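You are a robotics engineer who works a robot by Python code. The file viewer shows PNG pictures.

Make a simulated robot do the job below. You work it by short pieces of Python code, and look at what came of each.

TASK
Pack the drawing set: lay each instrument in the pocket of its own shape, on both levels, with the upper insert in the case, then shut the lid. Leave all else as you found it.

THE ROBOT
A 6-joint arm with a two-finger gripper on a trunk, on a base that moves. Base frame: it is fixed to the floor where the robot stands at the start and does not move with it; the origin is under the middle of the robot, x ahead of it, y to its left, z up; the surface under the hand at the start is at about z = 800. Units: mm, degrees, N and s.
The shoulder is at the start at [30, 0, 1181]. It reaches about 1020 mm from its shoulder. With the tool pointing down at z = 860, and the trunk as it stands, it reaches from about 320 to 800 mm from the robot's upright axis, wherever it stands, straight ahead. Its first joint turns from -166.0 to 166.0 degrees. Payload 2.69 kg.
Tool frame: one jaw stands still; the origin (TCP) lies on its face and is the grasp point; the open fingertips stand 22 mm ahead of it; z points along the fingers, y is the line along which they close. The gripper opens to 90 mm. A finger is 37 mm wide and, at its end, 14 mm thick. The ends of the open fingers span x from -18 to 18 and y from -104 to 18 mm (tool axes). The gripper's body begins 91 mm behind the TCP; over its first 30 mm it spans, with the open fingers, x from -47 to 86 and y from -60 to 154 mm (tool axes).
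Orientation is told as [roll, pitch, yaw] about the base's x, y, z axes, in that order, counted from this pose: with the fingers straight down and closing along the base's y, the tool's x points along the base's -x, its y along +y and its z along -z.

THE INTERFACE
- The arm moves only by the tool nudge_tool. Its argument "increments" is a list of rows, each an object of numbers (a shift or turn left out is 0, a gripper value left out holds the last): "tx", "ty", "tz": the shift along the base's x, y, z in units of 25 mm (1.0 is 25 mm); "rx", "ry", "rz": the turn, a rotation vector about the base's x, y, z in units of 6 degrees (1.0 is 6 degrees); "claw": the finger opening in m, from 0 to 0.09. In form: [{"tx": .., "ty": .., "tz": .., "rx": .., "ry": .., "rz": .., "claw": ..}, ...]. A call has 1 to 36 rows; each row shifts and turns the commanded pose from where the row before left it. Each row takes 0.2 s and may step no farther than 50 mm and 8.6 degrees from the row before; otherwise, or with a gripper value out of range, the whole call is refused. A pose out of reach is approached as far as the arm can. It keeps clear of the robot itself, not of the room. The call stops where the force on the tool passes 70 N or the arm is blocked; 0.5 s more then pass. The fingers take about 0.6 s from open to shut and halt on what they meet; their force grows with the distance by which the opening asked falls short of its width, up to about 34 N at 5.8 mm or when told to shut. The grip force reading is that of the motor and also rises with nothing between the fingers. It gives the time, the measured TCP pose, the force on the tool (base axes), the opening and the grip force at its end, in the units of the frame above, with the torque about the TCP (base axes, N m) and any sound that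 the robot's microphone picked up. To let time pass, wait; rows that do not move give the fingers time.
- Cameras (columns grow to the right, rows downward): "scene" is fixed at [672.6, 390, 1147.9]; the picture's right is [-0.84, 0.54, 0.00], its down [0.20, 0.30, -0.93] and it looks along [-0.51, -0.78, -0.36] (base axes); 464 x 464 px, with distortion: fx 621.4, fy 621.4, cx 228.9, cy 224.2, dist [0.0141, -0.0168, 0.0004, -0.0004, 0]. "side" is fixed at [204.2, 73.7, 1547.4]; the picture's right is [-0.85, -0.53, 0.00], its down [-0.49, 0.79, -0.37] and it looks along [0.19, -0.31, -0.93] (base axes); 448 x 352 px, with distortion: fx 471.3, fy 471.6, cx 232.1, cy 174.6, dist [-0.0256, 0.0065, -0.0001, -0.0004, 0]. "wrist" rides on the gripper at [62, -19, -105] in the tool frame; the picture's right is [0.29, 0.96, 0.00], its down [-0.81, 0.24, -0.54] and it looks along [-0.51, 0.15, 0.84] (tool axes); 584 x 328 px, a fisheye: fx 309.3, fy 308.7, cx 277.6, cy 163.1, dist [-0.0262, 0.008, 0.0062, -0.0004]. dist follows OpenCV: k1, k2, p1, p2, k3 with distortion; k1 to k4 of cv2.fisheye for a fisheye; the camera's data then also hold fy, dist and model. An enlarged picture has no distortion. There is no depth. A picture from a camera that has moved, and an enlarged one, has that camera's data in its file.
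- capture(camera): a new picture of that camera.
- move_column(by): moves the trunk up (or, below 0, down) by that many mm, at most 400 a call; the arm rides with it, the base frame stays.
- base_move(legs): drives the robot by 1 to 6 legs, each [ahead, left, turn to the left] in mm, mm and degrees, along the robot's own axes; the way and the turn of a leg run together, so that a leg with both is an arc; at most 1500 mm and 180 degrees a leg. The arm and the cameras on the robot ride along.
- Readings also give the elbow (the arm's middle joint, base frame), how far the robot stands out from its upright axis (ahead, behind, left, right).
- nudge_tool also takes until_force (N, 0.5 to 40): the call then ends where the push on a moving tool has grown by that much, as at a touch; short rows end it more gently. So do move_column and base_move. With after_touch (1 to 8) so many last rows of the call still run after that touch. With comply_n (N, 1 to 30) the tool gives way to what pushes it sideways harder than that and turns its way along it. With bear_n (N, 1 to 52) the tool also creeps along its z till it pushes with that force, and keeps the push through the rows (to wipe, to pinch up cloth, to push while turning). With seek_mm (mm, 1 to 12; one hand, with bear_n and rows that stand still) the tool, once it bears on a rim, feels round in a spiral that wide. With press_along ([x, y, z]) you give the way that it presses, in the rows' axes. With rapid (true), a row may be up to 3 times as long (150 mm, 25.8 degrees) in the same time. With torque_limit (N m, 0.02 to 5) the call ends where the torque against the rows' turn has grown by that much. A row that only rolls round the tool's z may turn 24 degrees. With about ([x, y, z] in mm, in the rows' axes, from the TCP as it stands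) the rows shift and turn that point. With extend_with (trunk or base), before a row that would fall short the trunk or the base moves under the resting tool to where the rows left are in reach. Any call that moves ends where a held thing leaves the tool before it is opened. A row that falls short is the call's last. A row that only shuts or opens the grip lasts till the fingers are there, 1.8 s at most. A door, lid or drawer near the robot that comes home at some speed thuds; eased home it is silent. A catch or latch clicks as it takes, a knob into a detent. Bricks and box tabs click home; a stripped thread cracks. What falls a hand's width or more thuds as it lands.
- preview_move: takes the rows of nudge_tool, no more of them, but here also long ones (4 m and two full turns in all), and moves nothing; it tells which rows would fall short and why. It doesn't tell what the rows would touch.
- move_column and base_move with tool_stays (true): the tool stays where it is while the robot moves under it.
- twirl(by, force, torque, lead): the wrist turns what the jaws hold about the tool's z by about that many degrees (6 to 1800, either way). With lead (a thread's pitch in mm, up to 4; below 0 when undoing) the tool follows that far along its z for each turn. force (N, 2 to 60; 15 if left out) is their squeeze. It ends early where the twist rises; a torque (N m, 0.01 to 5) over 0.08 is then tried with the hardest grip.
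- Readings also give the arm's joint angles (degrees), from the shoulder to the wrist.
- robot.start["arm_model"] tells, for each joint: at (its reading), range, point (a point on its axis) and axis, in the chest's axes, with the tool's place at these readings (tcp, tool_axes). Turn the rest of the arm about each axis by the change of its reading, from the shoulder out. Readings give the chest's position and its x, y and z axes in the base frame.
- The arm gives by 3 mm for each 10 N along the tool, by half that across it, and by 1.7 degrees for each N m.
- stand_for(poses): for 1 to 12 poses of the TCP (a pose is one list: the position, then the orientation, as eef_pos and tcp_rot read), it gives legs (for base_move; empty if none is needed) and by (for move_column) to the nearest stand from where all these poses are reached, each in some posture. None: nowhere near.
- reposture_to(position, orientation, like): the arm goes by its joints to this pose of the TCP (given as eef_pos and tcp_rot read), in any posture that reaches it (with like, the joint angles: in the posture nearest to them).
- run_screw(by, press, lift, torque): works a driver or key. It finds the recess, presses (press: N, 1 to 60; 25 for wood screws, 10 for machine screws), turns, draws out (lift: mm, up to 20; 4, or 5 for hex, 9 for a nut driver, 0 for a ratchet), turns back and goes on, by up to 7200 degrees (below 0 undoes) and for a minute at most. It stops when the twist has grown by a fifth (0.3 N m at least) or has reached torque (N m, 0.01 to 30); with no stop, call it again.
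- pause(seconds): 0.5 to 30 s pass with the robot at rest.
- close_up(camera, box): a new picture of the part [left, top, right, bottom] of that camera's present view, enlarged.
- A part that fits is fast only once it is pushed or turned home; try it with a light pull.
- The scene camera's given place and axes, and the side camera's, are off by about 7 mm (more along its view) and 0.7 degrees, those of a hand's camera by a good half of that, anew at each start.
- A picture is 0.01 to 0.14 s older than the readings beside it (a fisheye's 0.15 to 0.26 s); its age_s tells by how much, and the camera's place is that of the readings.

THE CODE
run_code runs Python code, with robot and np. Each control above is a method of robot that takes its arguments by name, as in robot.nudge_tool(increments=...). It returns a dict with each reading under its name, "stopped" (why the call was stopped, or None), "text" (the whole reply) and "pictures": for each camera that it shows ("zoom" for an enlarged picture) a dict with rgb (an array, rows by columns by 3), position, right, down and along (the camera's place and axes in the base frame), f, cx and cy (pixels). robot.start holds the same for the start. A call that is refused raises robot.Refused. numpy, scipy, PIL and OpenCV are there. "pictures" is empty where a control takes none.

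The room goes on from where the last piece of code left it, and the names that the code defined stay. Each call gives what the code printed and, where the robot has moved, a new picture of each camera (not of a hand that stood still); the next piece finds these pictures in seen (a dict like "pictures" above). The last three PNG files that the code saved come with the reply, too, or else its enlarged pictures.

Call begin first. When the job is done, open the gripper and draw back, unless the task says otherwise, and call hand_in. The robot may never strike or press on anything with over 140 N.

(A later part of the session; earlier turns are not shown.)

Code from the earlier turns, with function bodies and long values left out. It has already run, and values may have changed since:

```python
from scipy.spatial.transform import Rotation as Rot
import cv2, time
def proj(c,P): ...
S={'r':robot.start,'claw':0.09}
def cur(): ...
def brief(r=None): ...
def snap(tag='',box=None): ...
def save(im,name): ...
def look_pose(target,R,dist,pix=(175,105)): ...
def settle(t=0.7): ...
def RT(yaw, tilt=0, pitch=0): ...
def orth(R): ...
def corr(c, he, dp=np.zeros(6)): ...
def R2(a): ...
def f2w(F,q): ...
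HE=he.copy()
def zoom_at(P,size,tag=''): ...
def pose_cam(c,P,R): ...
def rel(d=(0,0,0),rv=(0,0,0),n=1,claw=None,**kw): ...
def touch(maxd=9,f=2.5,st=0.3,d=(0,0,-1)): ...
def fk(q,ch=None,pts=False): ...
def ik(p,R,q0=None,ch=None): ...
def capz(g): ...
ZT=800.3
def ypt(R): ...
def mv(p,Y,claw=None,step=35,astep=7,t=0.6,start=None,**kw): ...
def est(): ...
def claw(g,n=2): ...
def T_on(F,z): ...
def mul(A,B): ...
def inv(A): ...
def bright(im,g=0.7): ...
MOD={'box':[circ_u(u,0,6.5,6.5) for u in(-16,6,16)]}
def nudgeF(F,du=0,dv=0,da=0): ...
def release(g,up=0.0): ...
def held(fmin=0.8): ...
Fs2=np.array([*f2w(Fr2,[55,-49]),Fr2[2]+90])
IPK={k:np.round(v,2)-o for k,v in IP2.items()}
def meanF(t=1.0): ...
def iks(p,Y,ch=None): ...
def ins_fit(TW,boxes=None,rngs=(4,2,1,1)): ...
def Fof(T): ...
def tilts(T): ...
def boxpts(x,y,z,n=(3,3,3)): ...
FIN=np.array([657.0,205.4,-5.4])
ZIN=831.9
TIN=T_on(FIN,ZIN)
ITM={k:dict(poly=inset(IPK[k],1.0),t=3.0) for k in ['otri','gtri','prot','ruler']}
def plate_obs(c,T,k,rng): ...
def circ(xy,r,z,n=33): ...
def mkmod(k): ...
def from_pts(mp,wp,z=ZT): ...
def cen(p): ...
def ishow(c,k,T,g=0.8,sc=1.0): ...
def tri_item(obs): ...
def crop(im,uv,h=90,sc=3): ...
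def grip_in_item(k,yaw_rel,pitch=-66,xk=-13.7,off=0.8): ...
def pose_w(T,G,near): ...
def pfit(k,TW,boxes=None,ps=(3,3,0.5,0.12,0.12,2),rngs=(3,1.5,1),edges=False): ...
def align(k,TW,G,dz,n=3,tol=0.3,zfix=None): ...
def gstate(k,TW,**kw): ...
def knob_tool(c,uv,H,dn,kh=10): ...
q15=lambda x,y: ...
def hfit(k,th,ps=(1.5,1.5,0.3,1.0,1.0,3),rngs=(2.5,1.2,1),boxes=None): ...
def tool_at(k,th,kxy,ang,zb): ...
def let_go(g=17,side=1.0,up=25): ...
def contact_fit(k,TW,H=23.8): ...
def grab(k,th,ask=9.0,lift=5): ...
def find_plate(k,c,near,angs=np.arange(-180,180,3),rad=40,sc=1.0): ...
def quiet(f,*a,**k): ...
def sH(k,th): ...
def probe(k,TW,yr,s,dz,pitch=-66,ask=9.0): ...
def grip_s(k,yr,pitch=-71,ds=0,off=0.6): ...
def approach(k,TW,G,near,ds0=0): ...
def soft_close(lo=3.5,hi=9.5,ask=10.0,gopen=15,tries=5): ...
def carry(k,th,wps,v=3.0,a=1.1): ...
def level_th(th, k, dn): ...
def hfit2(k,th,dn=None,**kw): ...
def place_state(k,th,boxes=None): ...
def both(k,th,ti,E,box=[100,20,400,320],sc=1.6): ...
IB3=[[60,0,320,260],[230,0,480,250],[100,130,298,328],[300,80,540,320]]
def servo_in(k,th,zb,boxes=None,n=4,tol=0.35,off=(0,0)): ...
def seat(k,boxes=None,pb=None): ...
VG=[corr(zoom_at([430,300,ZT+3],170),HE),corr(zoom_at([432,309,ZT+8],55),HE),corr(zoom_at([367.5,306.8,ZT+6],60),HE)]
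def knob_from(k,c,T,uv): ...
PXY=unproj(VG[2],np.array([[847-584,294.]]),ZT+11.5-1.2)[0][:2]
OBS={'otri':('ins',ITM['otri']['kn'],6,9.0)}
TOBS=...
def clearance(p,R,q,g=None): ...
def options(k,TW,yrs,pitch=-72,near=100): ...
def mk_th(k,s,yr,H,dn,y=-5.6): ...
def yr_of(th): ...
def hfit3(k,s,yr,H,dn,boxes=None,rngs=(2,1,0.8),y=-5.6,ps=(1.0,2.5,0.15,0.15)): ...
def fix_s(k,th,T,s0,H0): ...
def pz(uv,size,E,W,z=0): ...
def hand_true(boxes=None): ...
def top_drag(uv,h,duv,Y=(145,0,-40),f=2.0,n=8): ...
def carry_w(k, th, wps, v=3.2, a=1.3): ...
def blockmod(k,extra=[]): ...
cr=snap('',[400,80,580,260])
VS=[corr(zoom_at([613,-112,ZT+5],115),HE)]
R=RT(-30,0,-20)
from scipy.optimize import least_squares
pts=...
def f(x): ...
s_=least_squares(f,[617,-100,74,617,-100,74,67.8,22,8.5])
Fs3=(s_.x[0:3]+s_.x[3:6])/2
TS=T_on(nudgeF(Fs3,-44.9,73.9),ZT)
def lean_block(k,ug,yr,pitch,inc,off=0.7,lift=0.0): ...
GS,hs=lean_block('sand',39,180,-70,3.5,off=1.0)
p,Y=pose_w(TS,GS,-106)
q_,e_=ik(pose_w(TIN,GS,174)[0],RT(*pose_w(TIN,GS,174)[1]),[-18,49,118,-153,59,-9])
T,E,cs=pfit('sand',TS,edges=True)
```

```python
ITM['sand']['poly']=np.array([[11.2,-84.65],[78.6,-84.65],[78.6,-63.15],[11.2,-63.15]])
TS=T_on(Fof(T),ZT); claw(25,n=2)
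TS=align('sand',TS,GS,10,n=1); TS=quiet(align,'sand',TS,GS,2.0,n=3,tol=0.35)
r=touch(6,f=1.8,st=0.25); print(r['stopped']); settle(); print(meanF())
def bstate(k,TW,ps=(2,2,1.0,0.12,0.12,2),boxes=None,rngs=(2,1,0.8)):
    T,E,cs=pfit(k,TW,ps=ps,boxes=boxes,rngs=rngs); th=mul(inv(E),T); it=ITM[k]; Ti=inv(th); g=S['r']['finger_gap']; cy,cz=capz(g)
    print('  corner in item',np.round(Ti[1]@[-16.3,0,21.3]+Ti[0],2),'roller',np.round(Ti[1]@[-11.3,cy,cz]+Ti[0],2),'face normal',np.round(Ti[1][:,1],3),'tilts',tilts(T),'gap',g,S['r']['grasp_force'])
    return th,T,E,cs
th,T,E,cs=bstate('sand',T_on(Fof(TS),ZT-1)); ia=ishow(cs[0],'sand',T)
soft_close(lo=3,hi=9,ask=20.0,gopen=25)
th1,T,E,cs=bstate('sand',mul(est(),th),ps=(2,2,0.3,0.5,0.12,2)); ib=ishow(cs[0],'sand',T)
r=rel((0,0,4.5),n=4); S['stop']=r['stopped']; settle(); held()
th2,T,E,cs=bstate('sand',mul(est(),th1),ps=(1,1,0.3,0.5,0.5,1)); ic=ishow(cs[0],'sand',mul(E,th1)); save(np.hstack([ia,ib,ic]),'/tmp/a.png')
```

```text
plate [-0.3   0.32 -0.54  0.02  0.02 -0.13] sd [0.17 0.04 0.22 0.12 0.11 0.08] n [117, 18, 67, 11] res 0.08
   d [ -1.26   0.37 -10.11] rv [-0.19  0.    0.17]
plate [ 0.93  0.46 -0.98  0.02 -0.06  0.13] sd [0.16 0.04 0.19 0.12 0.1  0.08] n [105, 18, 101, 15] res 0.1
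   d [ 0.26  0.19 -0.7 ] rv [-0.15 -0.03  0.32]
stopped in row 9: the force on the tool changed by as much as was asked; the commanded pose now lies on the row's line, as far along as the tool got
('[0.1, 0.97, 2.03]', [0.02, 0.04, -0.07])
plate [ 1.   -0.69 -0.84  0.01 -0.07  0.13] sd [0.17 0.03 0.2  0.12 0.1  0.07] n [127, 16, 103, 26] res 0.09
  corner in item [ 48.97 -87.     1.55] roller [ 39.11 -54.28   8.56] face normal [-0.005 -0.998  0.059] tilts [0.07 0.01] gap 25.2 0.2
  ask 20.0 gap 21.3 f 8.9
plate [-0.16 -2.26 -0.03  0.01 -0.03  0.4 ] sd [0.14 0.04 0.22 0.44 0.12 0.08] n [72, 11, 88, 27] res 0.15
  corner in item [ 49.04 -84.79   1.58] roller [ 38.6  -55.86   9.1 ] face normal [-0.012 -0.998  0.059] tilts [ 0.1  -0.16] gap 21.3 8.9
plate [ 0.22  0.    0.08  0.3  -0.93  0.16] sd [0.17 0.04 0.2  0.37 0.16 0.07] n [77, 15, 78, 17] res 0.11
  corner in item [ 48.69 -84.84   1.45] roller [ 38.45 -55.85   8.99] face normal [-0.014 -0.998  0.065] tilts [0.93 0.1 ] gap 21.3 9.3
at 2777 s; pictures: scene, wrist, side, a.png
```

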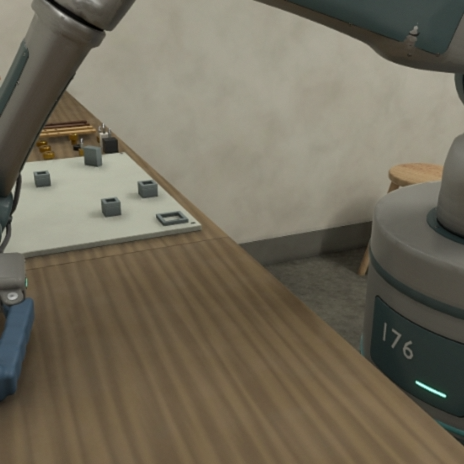

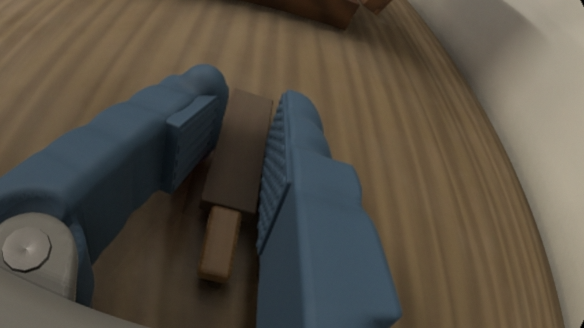

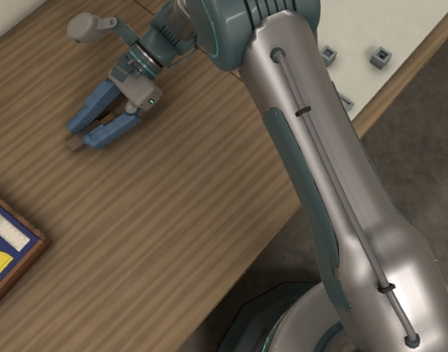

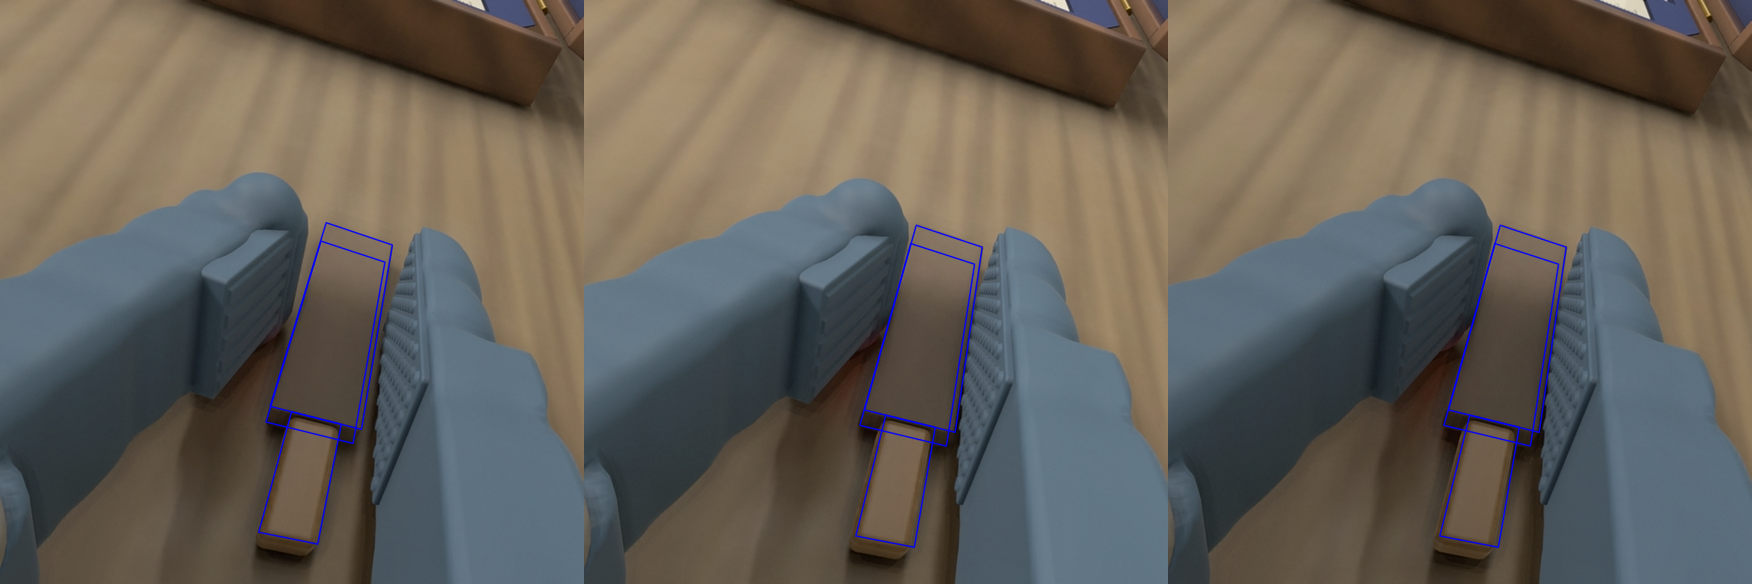

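```python
SBX=[[170,70,320,220],[160,160,300,300],[130,60,370,300]]
thS=mul(th1,(np.array([0,0,1.55]),np.eye(3)))
thS,T,E,cs=bstate('sand',mul(est(),thS),ps=(2,1,0.03,0.05,0.05,1),boxes=SBX); ia=ishow(cs[2],'sand',T)
a0=Fof(T)[2]; da=FIN[2]+360-a0; print(a0,da)
carry_w('sand',thS,[((500,-120),15,ZT+5),((425,-120),80,ZT+5),((425,-110),150,ZT+5),((440,-60),220,ZT+5),((530,-20),da-25,ZT+5),((600,5),da,ZT+6)])
th3,T,E,cs=bstate('sand',mul(est(),thS),ps=(1,1,0.03,0.05,0.05,1),boxes=SBX); save(np.hstack([ia,ishow(cs[2],'sand',mul(E,thS))]),'/tmp/a.png')
```

```text
plate [-0.81  0.3   0.    0.   -0.01 -0.02] sd [0.05 0.03 0.03 0.05 0.04 0.08] n [55, 20, 63, 22] res 0.11
  corner in item [ 4.985e+01 -8.509e+01  3.000e-02] roller [ 39.41 -56.17   7.55] face normal [-0.012 -0.998  0.059] tilts [ 0.01 -0.2 ] gap 21.3 9.3
74.6527982211471 279.9472017788529
Traceback (most recent call last):
  File "code278", line 5, in <module>
    carry_w('sand',thS,[((500,-120),15,ZT+5),((425,-120),80,ZT+5),((425,-110),150,ZT+5),((440,-60),220,ZT+5),((530,-20),da-25,ZT+5),((600,5),da,ZT+6)])
    ~~~~~~~^^^^^^^^^^^^^^^^^^^^^^^^^^^^^^^^^^^^^^^^^^^^^^^^^^^^^^^^^^^^^^^^^^^^^^^^^^^^^^^^^^^^^^^^^^^^^^^^^^^^^^^^^^^^^^^^^^^^^^^^^^^^^^^^^^^^^^^^^^^^
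  File "code271", line 10, in carry_w
    mvs(P_,Y_,vmax=v,amax=a); held(); brief()
    ~~~^^^^^^^^^^^^^^^^^^^^^
RuntimeError: NOT MOVED: out of reach [585.  -6. 829. 181.  10. -70.] [  -6.   50.  136. -164.   76.   -2.]
at 2777 s; pictures: 4820_zoom.png, 4821_zoom.png, 4822_zoom.png
```

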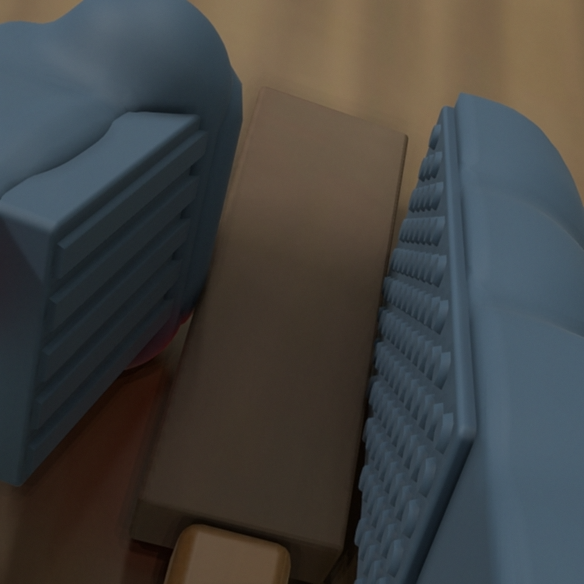

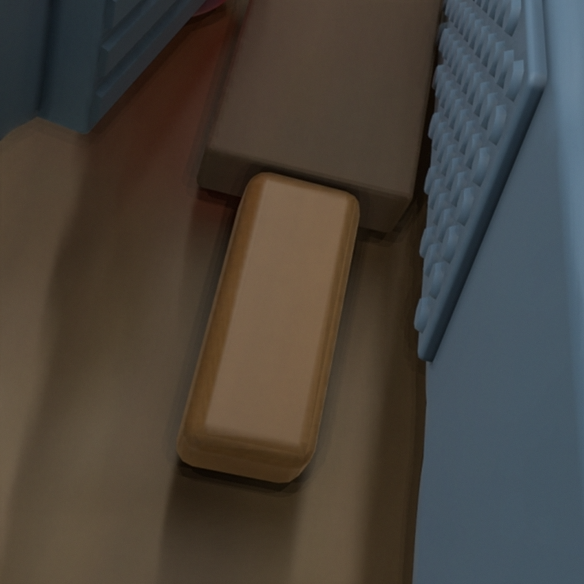

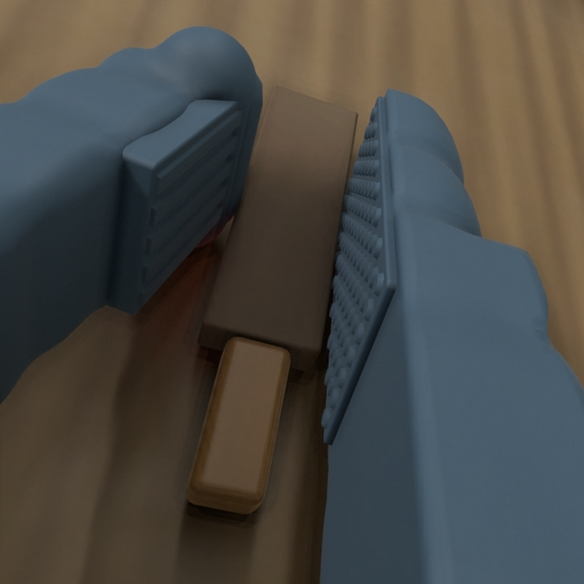

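```python
carry_w('sand',thS,[((500,-120),15,ZT+5),((425,-120),80,ZT+5),((425,-100),150,ZT+5),((440,10),205,ZT+5),((475,110),238,ZT+7)])
th3,T,E,cs=bstate('sand',mul(est(),thS),ps=(1,1,0.03,0.05,0.05,1),boxes=SBX); save(np.hstack([ia,ishow(cs[2],'sand',mul(E,thS))]),'/tmp/a.png')
```

```text
t 2826.0 pos [466.3, 110.1, 833.1] rot [10.5, 69.5, 142.2] F [-0.4, -1.0, -0.4] T [0.0, -0.03, 0.0] gap 20.6 gf 8.5 stop None
plate [-1.2   0.16 -0.   -0.   -0.01 -0.97] sd [0.08 0.03 0.03 0.05 0.05 0.08] n [78, 24, 71, 14] res 0.24
  corner in item [ 5.124e+01 -8.509e+01  3.000e-02] roller [ 40.16 -57.04   7.65] face normal [ 0.005 -0.998  0.059] tilts [-0.28 -0.2 ] gap 20.6 8.5
at 2826 s; pictures: scene, wrist, side, a.png
```

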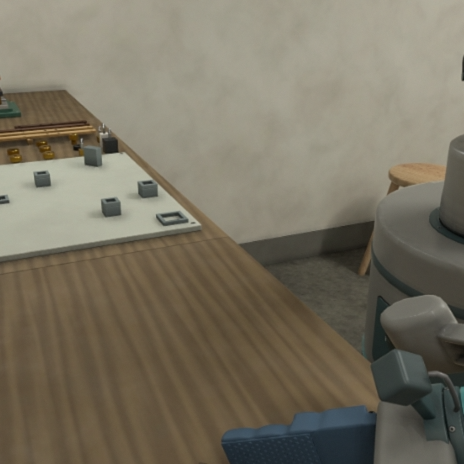

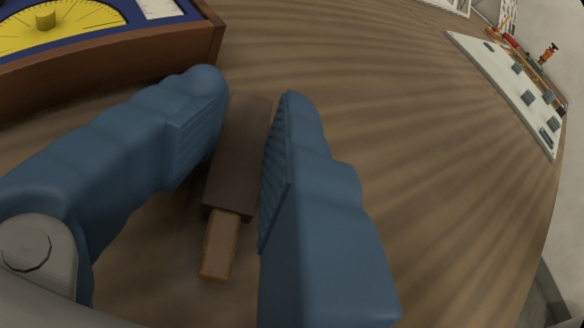

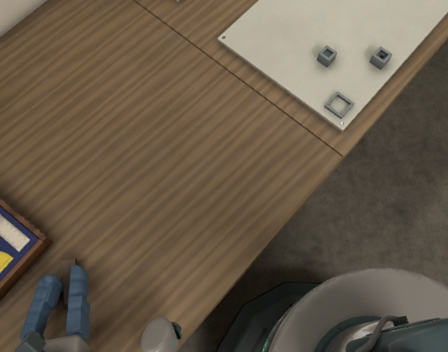

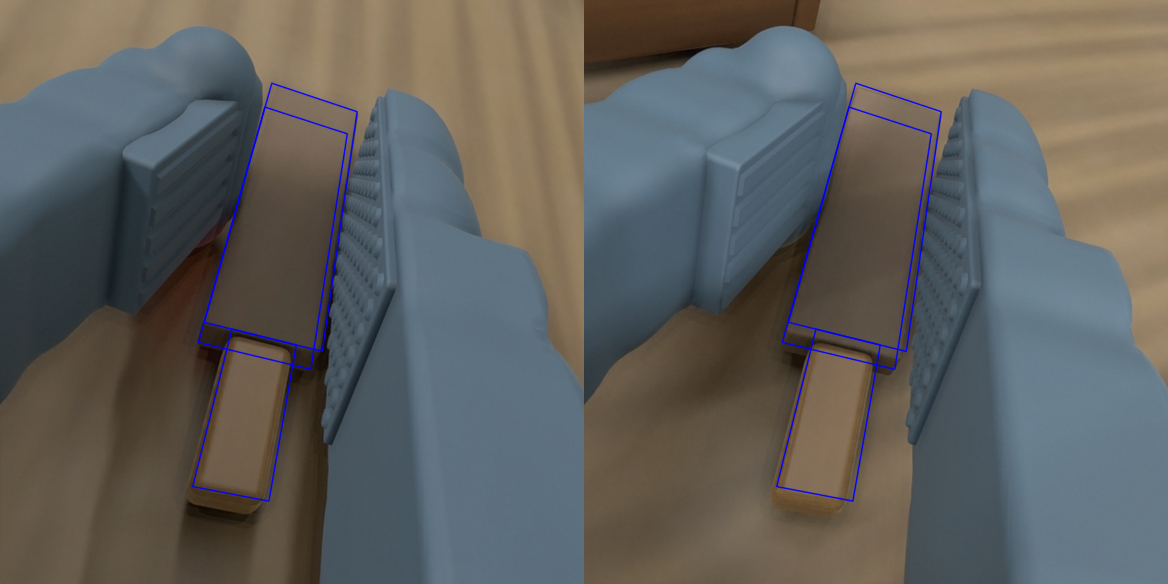

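```python
r=touch(9,f=1.6,st=0.3); print(r['stopped']); settle(); brief()
S['gheld']=None; S['stop']=None; release(25,0.2); rel(cur()[1]@[0,1,0]+[0,0,2],n=2); rel((0,0,9),n=3); settle()
TS,E,cs=pfit('sand',T_on(Fof(mul(est(),thS)),ZT-1),boxes=SBX,rngs=(4,2,1)); TS=T_on(Fof(TS),ZT)
GS,hs=lean_block('sand',38,180,-71,3.6,off=0.6); print(hs)
TS=quiet(align,'sand',TS,GS,2.0,n=3,tol=0.35)
r=touch(6,f=2.5,st=0.25); print(r['stopped']); settle(); print(meanF())
def contact_block(k,TW,boxes):
    p,R=est(); z=(p+R@[-16.3,0,21.3])[2]; return bstate(k,T_on(Fof(TW),z),ps=(3,3,0.03,0.05,0.05,2),boxes=boxes,rngs=(3,1.5,0.8))
th,T,E,cs=contact_block('sand',TS,SBX); ia=ishow(cs[2],'sand',T)
soft_close(lo=2.5,hi=6.5,ask=20.6,gopen=25,tries=7)
thS,T,E,cs=contact_block('sand',T,SBX); ib=ishow(cs[2],'sand',T)
r=rel((0,0,4.5),n=5); S['stop']=r['stopped']; settle(); held()
th2,T,E,cs=bstate('sand',mul(est(),thS),ps=(1,1,0.03,0.05,0.05,1),boxes=SBX); ic=ishow(cs[2],'sand',mul(E,thS)); save(np.hstack([ia,ib,ic]),'/tmp/a.png')
```

```text
None
t 2832.9 pos [467.0, 109.9, 825.9] rot [10.2, 69.5, 142.3] F [-0.6, 0.6, 0.8] T [0.02, 0.02, -0.02] gap 20.6 gf 9.0 stop None
t 2833.7 pos [467.2, 110.0, 825.6] rot [10.4, 69.5, 142.4] F [0.7, 0.4, -0.1] T [0.0, 0.02, -0.01] gap 25.0 gf 0.0 stop None
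plate [ 0.32  1.78  0.66 -0.01 -0.03 -0.16] sd [0.21 0.04 0.22 0.12 0.11 0.07] n [50, 16, 30, 3] res 0.07
7.157988132122073
stopped in row 9: the force on the tool changed by as much as was asked; the commanded pose now lies on the row's line, as far along as the tool got
('[-0.37, -0.2, 2.21]', [0.01, -0.04, 0.03])
plate [-0.1   0.99 -0.    0.   -0.   -0.15] sd [0.06 0.02 0.03 0.05 0.05 0.06] n [77, 18, 69, 12] res 0.05
  corner in item [ 48.91 -85.33   0.  ] roller [ 38.8  -52.87   7.02] face normal [-0.002 -0.998  0.055] tilts [0. 0.] gap 25.0 0.1
  ask 20.6 gap 21.5 f 5.7
plate [-0.31 -0.6  -0.01 -0.    0.01  0.02] sd [0.06 0.03 0.03 0.05 0.04 0.06] n [46, 20, 65, 13] res 0.08
  corner in item [ 4.846e+01 -8.498e+01  1.000e-02] roller [ 37.67 -55.96   7.35] face normal [-0.003 -0.998  0.058] tilts [-0.01 -0.  ] gap 21.5 5.7
plate [-0.17  0.04  0.    0.   -0.03 -0.15] sd [0.06 0.03 0.03 0.05 0.04 0.07] n [49, 17, 73, 21] res 0.15
  corner in item [ 48.65 -85.     0.  ] roller [ 37.79 -56.01   7.35] face normal [-0.001 -0.998  0.058] tilts [-0.01  0.03] gap 21.5 5.6
at 2848 s; pictures: scene, wrist, side, a.png
```

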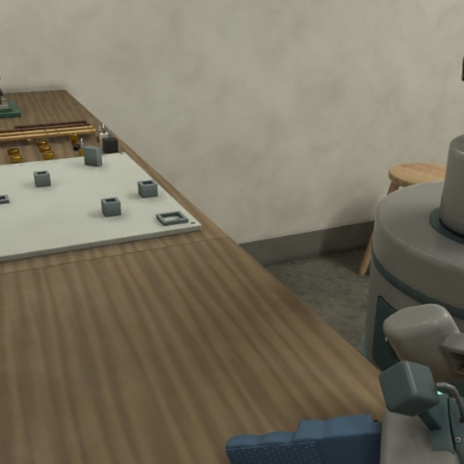

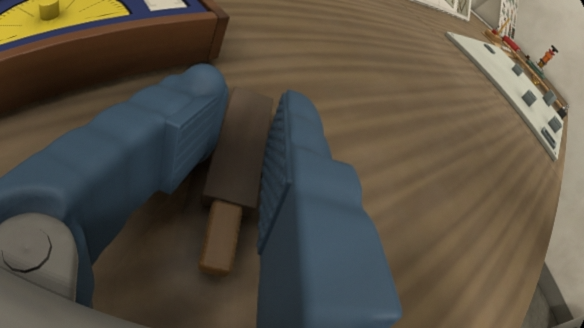

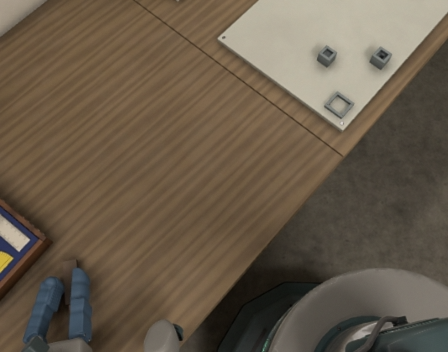

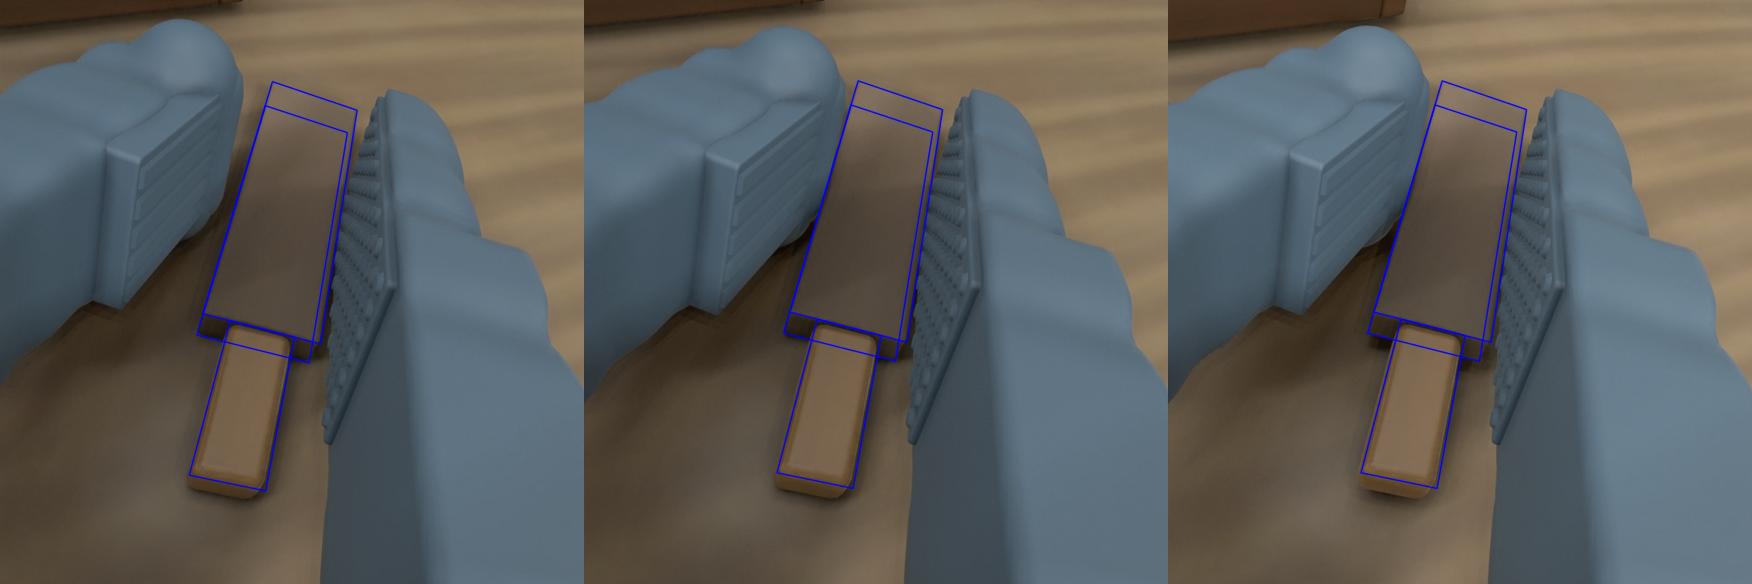

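```python
a0=Fof(T)[2]; da=FIN[2]-a0; print(a0,da); kw=f2w(FIN,ITM['sand']['kn'])
carry_w('sand',thS,[((495,122),8,ZIN+6),((540,135),18,ZIN+13),((610,136),33,ZIN+13),(kw+[-5,0],da,ZIN+13),(kw,da,ZIN+4)])
th2,T,E,cs=bstate('sand',mul(est(),thS),ps=(1,1,0.03,0.05,0.05,1),boxes=SBX)
ti,E,T=place_state('sand',th2,IB3); save(both('sand',th2,ti,E,box=[130,50,370,290]),'/tmp/a.png')
```

```text
-47.025407886924704 41.625407886924705
t 2865.8 pos [685.0, 118.1, 859.0] rot [9.7, 71.0, -176.2] F [-0.7, 0.7, 0.0] T [0.0, -0.01, 0.03] gap 21.5 gf 5.8 stop None
plate [ 0.12  0.25  0.01 -0.01 -0.02 -0.25] sd [0.06 0.03 0.03 0.05 0.04 0.06] n [63, 29, 84, 29] res 0.13
  corner in item [ 4.839e+01 -8.520e+01 -1.000e-02] roller [ 37.47 -56.23   7.35] face normal [ 0.001 -0.998  0.058] tilts [0.2  0.27] gap 21.5 5.8
loc2 [ 1.17 -0.82 -0.23  0.07  0.09 -0.32] sd [0.05 0.05 0.13 0.09 0.1  0.08] n 110 res 0.14
  ERR uv [2.86 1.75] ang -0.47 bottom 4.37 tilts [0.14 0.17] worst corner 2.95
at 2866 s; pictures: scene, wrist, side, a.png
```

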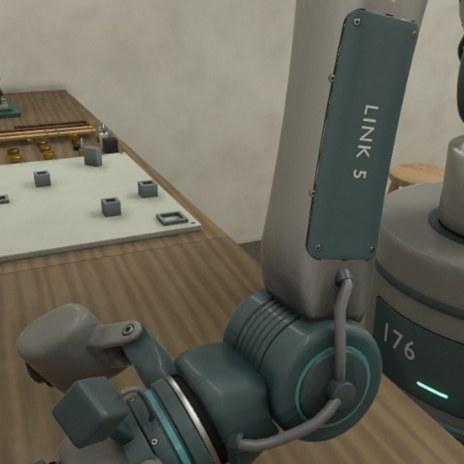

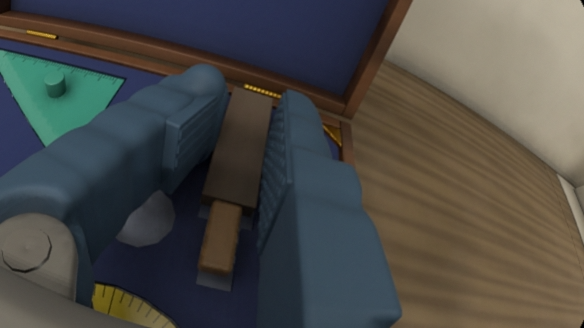

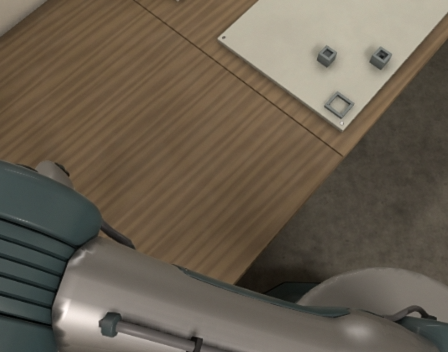

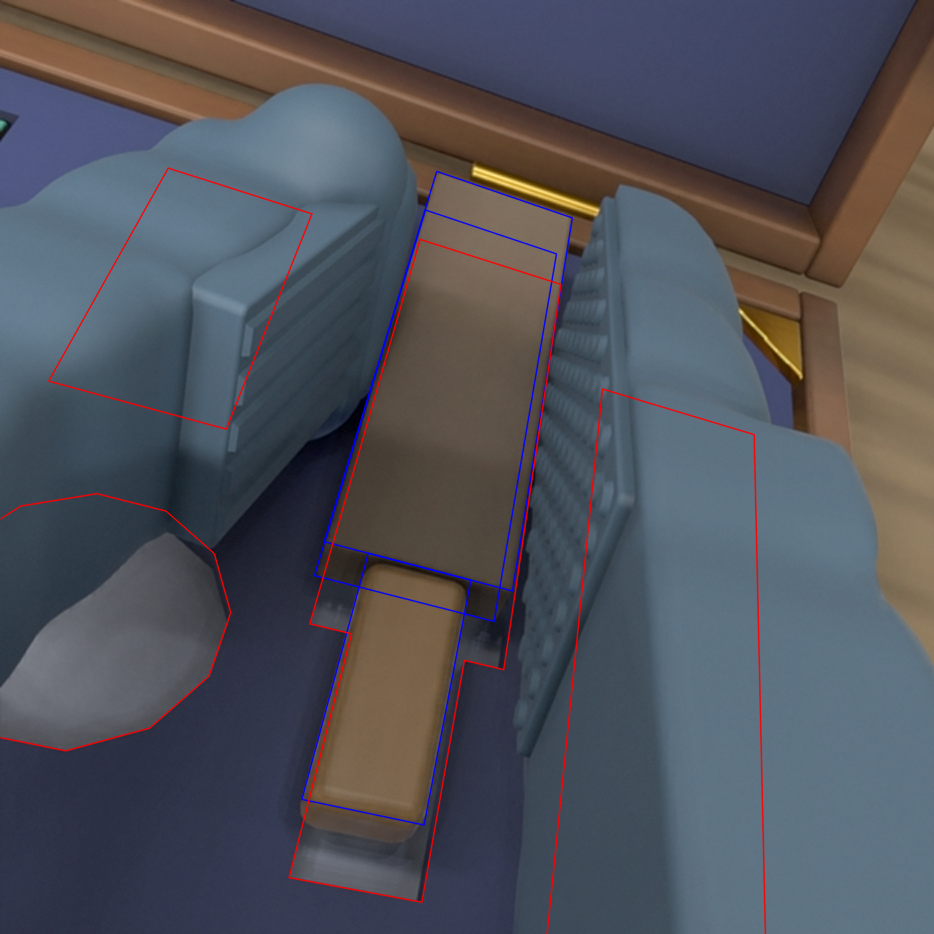

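```python
thS2=(0.5*(thS[0]+th2[0]),orth(thS[1]+th2[1])); cc=np.r_[ITM['sand']['kn'],4]; thS2=(0.5*(thS[1]@cc+thS[0]+th2[1]@cc+th2[0])-thS2[1]@cc,thS2[1])
IB4=[[100,160,268,328],[0,20,160,180],[160,180,290,310],[60,200,188,328]]
ti,E,T=servo_in('sand',thS2,1.3,IB4,tol=0.3,n=5)
r=touch(3.5,f=1.6,st=0.2); S['stop']=r['stopped']; print(r['stopped']); settle(); print(meanF()); held()
ti,E,T=place_state('sand',thS2,IB4); save(both('sand',thS2,ti,E,box=[150,70,370,290]),'/tmp/a.png')
c=snap('',[170,180,280,290]); save(cv2.resize(bright(c['rgb'],0.55),None,fx=1.3,fy=1.3),'/tmp/b.png')
```

```text
err [2.83 1.64 3.  ] rv [-0.17  0.17  0.36]
  err [ 0.24 -0.82 -0.76] rv [-0.14  0.15 -0.12]
  err [-0.24 -0.39 -0.29] rv [-0.15  0.15 -0.14]
  err [-0.24 -0.39 -0.32] rv [-0.16  0.14 -0.14]
  err [0.6  0.44 0.21] rv [-0.12  0.19 -0.11]
  err [-0.35  0.01 -0.36] rv [-0.15  0.18 -0.13]
stopped in row 13: the force on the tool changed by as much as was asked; the commanded pose now lies on the row's line, as far along as the tool got
('[-0.39, 0.18, 1.83]', [0.04, -0.04, -0.05])
loc2 [ 1.31 -0.56  0.48 -0.12  0.02 -0.46] sd [0.03 0.04 0.11 0.08 0.07 0.06] n 157 res 0.11
  ERR uv [-0.13  0.42] ang 0.13 bottom 0.01 tilts [0.22 0.23] worst corner 0.51
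at 2878 s; pictures: scene, wrist, side, a.png, b.png
```

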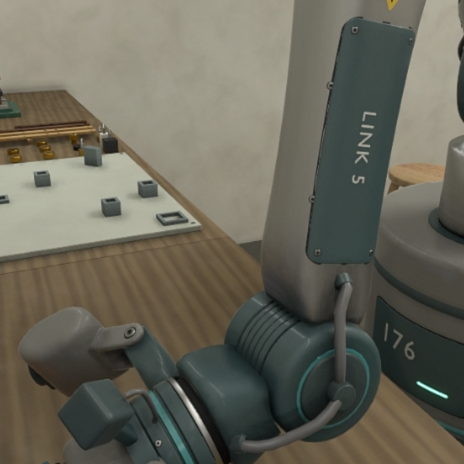

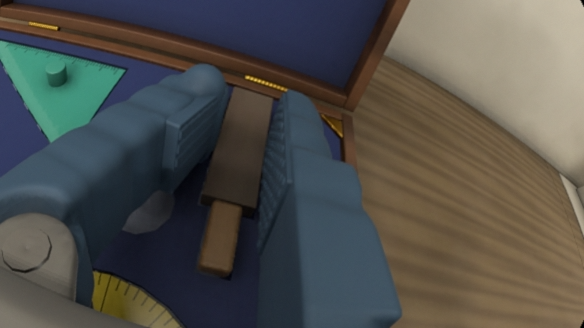

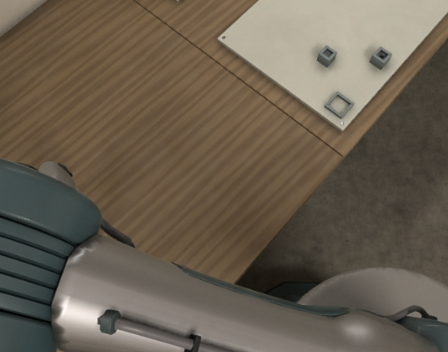

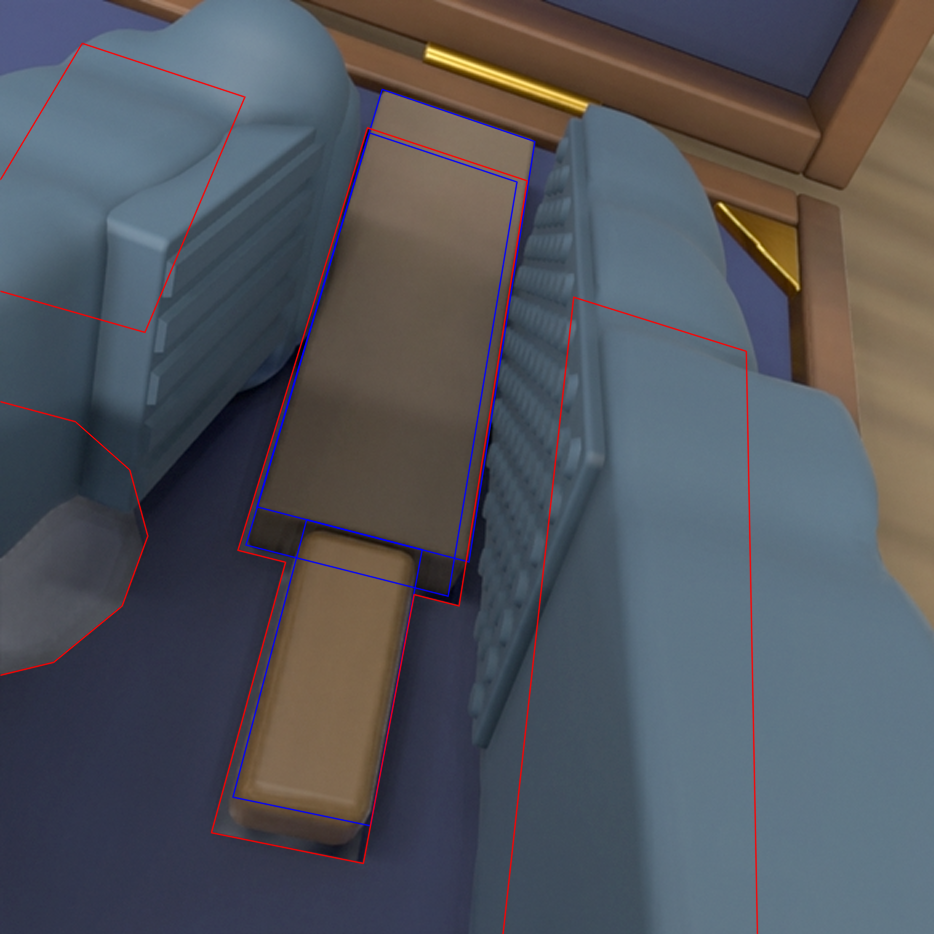

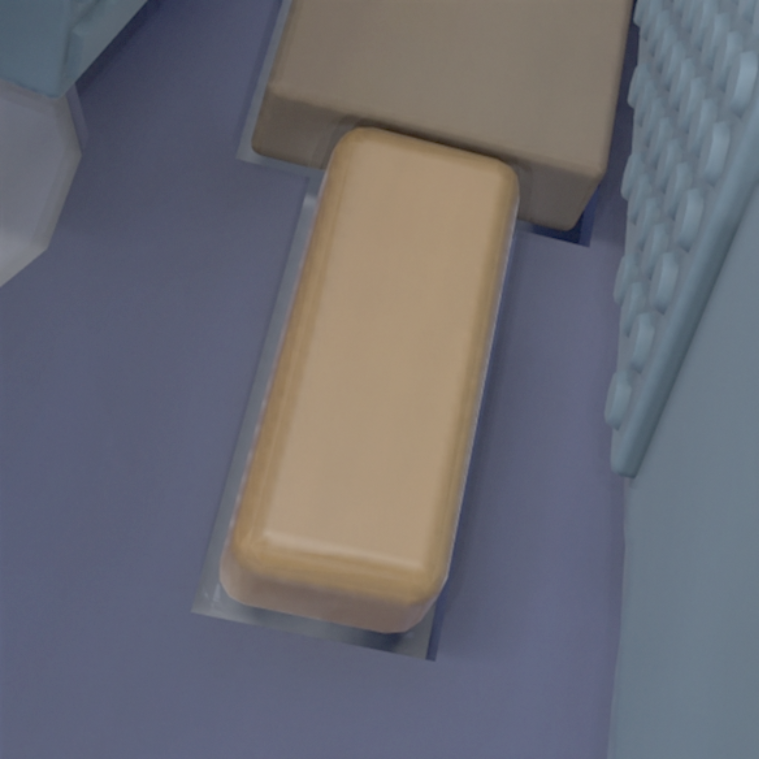

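```python
S['gheld']=None; S['stop']=None; claw(24,n=3); settle(); brief(); ia=bright(snap('',[150,70,370,290])['rgb'],0.6)
rel((0,0,6),n=4); rel((-10,0,20),n=4); settle()
ti,E,cs=ins_fit(TIN,boxes=IB4+IB3[:2],rngs=(3,1.5,1)); W=mul(E,ti)
c=pose_cam(snap('',[150,70,370,290]),*E); save(np.hstack([ia,bright(c['rgb'],0.6),ishow(c,'sand',mul(W,T_on([0,0,0],-4)),g=0.6)]),'/tmp/a.png')
```

```text
t 2879.4 pos [682.6, 117.4, 853.7] rot [9.5, 70.9, -175.9] F [0.5, -0.2, 0.9] T [-0.01, -0.01, -0.01] gap 24.0 gf 0.0 stop None
loc2 [ 2.04 -0.61  0.34  0.02  0.03 -0.26] sd [0.05 0.04 0.1  0.07 0.06 0.04] n 308 res 0.11
at 2882 s; pictures: scene, wrist, side, a.png
```

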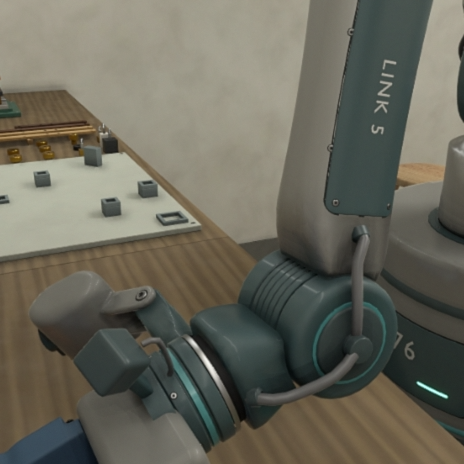

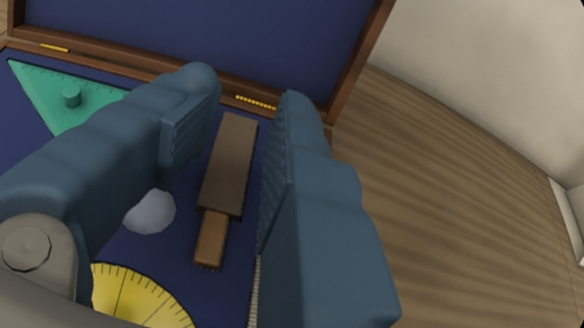

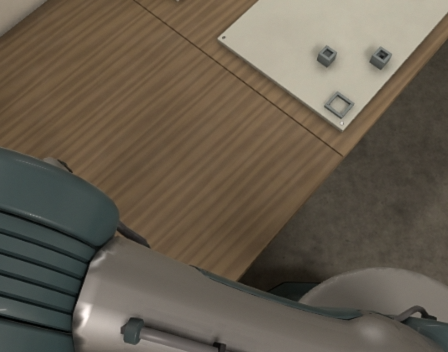

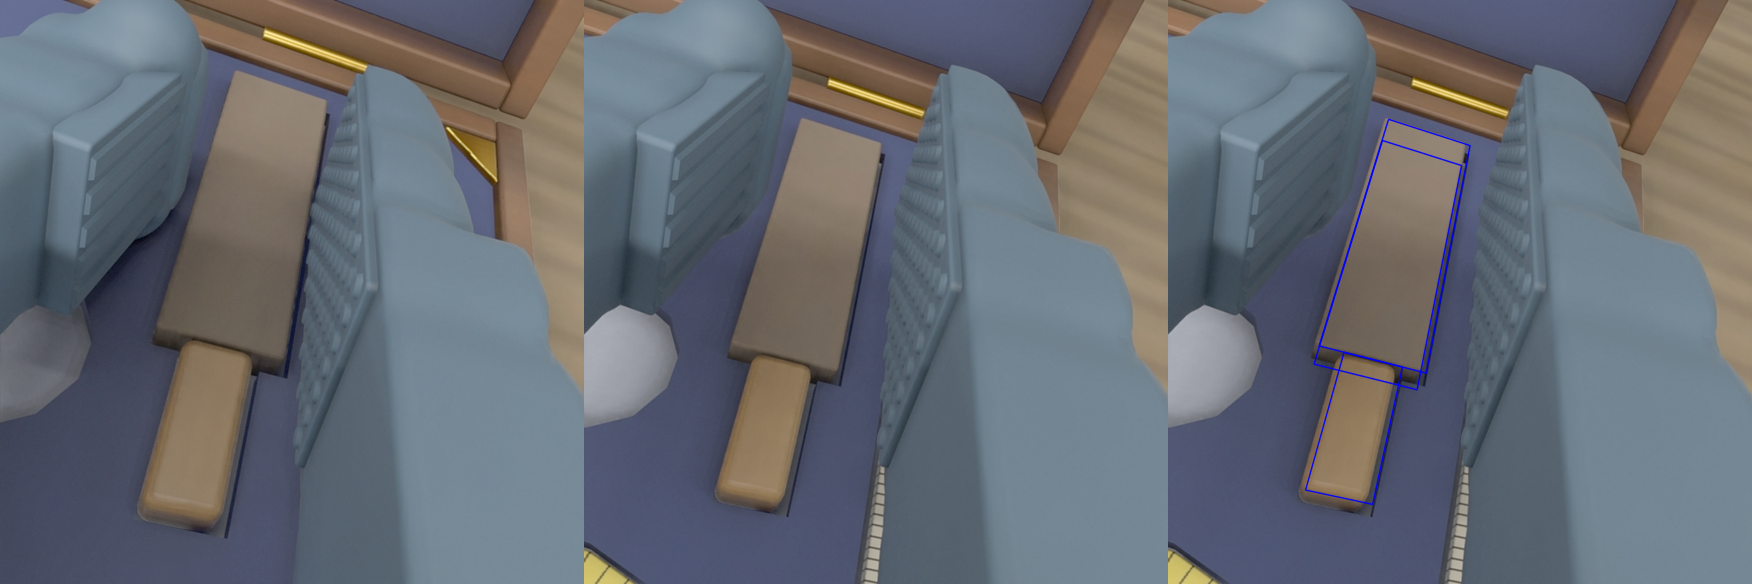

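```python
OBS['sand']=('ins',(45,-74),20,4.5); TOBS.pop('purple')
PC=np.array(IPK['purple']).mean(0); print(PC)
an=np.radians(np.arange(24)*15+7.5)
ITM['purple']=dict(poly=PC+13.9*np.c_[np.cos(an),np.sin(an)],t=11.5,kn=PC,kr=14.0,kh=0,ok=lambda a: a[0]>1.15*a[1] and a[2]>1.25*a[1] and a[0]>0.62*a[2])
def purmod(): MOD['purple']=[circ(PC,13.9,ITM['purple']['t']),circ(PC,13.9,0.8)]
purmod()
TU=T_on([*(PXY-R2(30)@PC),30],ZT)
GU,hs=lean_block('purple',PC[0],-130,-69,0.0,off=1.2); print('roller',hs)
# lean_block puts the grip centre at (ug, kn_v)
for T_,near in ((TU,-100),(TIN,-135)):
    p,Y=pose_w(T_,GU,near); so=iks(p,Y); print('   ',np.round(p),np.round(Y),so,{k:round(float(v)) for k,v in clearance(p,RT(*Y),so[0],28).items()} if so else None)
p,Y=pose_w(TU,GU,-100)
mv([600,150,905],[165,0,-62]); mv([480,200,930],[100,0,-45],claw=0.034); mv([420,280,930],[-20,0,-45]); mv([p[0],p[1],885],Y); mv(p+[0,0,24],Y)
UBX=[[170,100,290,220],[140,80,300,240]]
T,E,cs=pfit('purple',TU,boxes=UBX,ps=(4,4,1.0,0.1,0.1,0.05),rngs=(4,2,1)); print(f2w(Fof(T),PC),T[0][2]); save(np.hstack([bright(cs[0]['rgb']),ishow(cs[0],'purple',T),ishow(VG[2],'purple',T_on(Fof(T),ZT-1.2))]),'/tmp/a.png')
```

```text
[  5.05 -38.  ]
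roller 8.958617023141919
    [383. 301. 823.] [-100.    0.  -69.] [[-14, 50, 138, 117, 72, -7]] {'lid': 234, 'case': 39, 'knob': 116, 'table': 12, 'cam': 351, 'items': 65}
    [666. 153. 855.] [-135.   -0.  -69.] [[1, 49, 114, -51, -58, -166], [1, 49, 114, 129, 58, 14]] {'lid': 62, 'case': 10, 'knob': 103, 'table': 43, 'cam': 312, 'items': 32}
plate [-1.   -0.41 -1.8  -0.01  0.03  0.  ] sd [0.14 0.19 0.32 0.1  0.1  0.05] n [2, 2, 2, 2, 2, 2, 2, 2, 2, 2, 2, 2, 2, 2, 2, 2, 2, 2, 2, 2, 2, 2, 2, 2] res 0.11
[367.75545347 307.40815823] 798.49781504005
at 2898 s; pictures: scene, wrist, side, a.png
```

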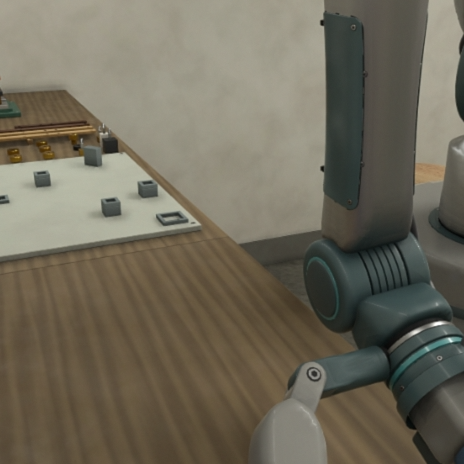

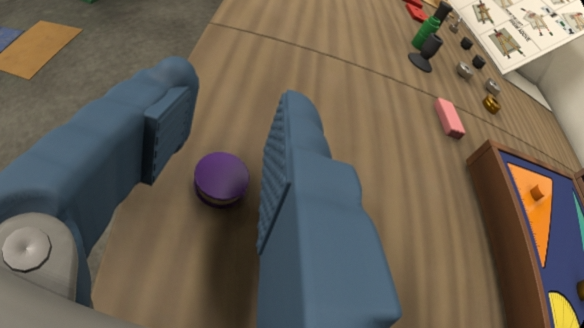

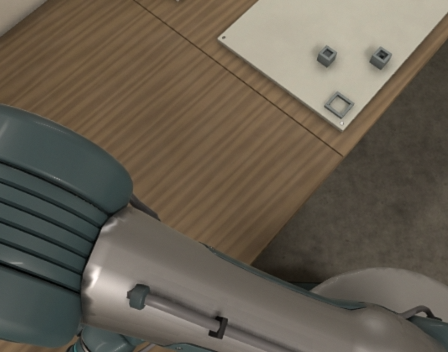

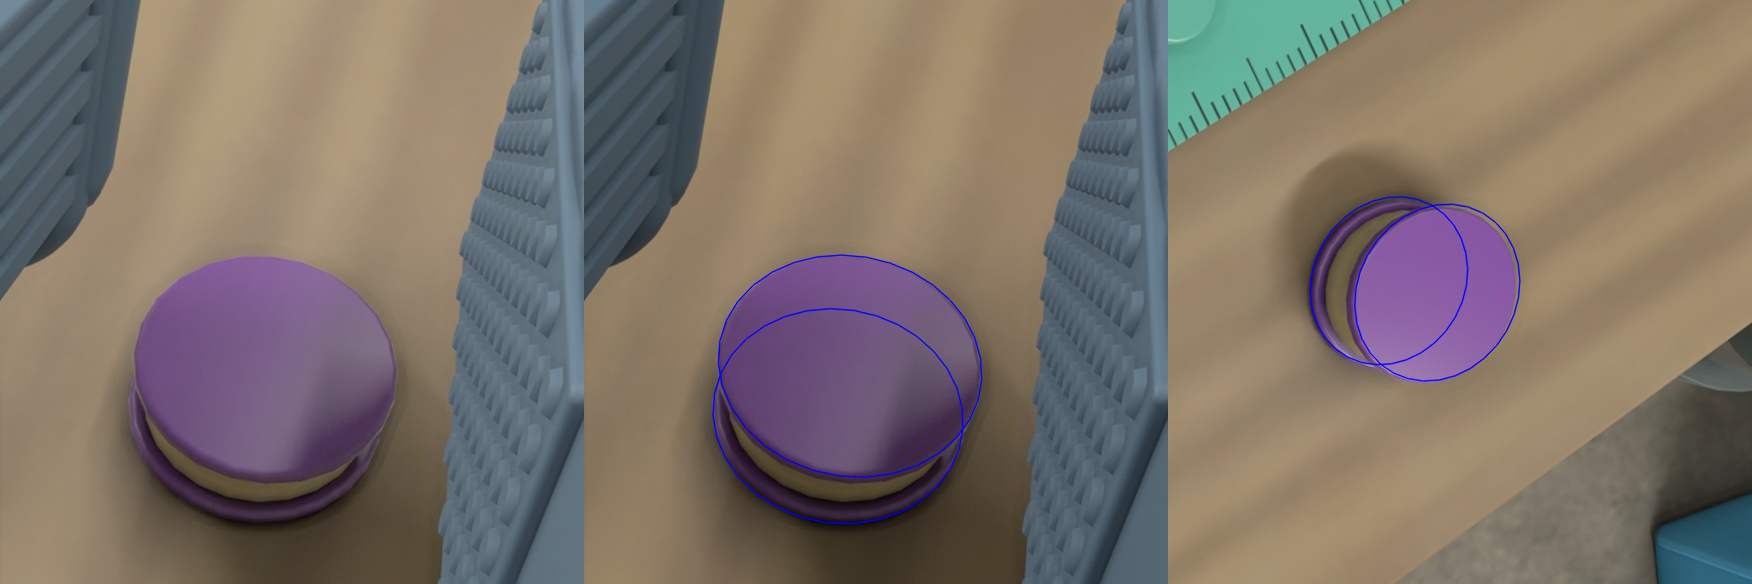

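```python
def ufit(TW,z=0.3,rngs=(2.5,1.2,0.8)): return bstate('purple',TW,ps=(3,3,z,0.03,0.03,0.03),boxes=UBX,rngs=rngs)
TU=T_on(Fof(T),T[0][2]); claw(32,n=2)
for dz in (12,2.5,2.0):
    th,T,E,cs=quiet(ufit,TU,0.6); TU=T_on(Fof(T),T[0][2]); Tt=mul(TU,GU); d=Tt[0]+[0,0,dz]-E[0]; print(np.round(d,2)); rel(d,n=int(np.linalg.norm(d)/3)+2,until_force=4); settle(0.6)
r=touch(6,f=1.8,st=0.25); print(r['stopped']); settle(); print(meanF())
p,R=est(); th,T,E,cs=ufit(T_on(Fof(TU),(p+R@[-16.3,0,21.3])[2]),0.03); ia=ishow(cs[1],'purple',T)
Ti=inv(th); ro=Ti[1]@[-11.3,*capz(28)]+Ti[0]; print('roller along lean',round(float((ro[:2]-PC)@Ti[1][:2,2]/np.linalg.norm(Ti[1][:2,2])),2))
soft_close(lo=3,hi=8,ask=26.6,gopen=31.5,tries=6)
thU,T,E,cs=ufit(mul(est(),th),0.03); ib=ishow(cs[1],'purple',T)
r=rel((0,0,4.5),n=5); S['stop']=r['stopped']; settle(); held()
th2,T,E,cs=ufit(mul(est(),thU),0.03); ic=ishow(cs[1],'purple',mul(E,thU)); save(np.hstack([ia,ib,ic]),'/tmp/a.png')
```

```text
[ -0.7   -0.85 -13.43]
[-0.02  0.86 -9.53]
[ 0.13  0.5  -2.62]
stopped in row 2: the force on the tool changed by as much as was asked; the commanded pose now lies on the row's line, as far along as the tool got
('[0.98, -0.72, 1.46]', [0.04, -0.01, -0.03])
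plate [-1.59 -1.4  -0.01 -0.    0.   -0.  ] sd [0.06 0.07 0.03 0.03 0.03 0.03] n [2, 2, 2, 2, 2, 2, 2, 2, 2, 2, 2, 2, 2, 2, 2, 2, 2, 2, 2, 2, 2, 0, 2, 2] res 0.25
  corner in item [ 2.301e+01 -3.849e+01  1.000e-02] roller [-12.88 -19.98   8.74] face normal [ 0.767 -0.642 -0.   ] tilts [-0. -0.] gap 32.4 0.0
roller along lean 1.75
  ask 26.6 gap 27.0 f 2.9
  ask 26.29 gap 40.1 f 0.0
  ask 25.64 gap 27.0 f 4.9
plate [ 0.45 -0.58 -0.01 -0.    0.   -0.  ] sd [0.05 0.06 0.03 0.03 0.03 0.03] n [2, 2, 2, 2, 2, 2, 2, 2, 2, 1, 2, 2, 2, 2, 2, 2, 2, 2, 2, 2, 0, 0, 2, 2] res 0.16
  corner in item [ 2.257e+01 -3.791e+01  1.000e-02] roller [ -9.64 -23.42   9.01] face normal [ 0.767 -0.642 -0.   ] tilts [-0.32 -0.11] gap 27.0 4.9
plate [-0.02  0.   -0.01 -0.    0.01 -0.  ] sd [0.05 0.05 0.03 0.03 0.03 0.03] n [2, 2, 2, 2, 2, 2, 2, 2, 2, 2, 2, 2, 2, 2, 2, 2, 2, 2, 2, 2, 0, 0, 2, 2] res 0.15
  corner in item [ 2.259e+01 -3.791e+01  2.000e-02] roller [ -9.62 -23.42   9.01] face normal [ 0.767 -0.642 -0.   ] tilts [-0.37 -0.13] gap 27.0 4.9
at 2917 s; pictures: scene, wrist, side, a.png
```

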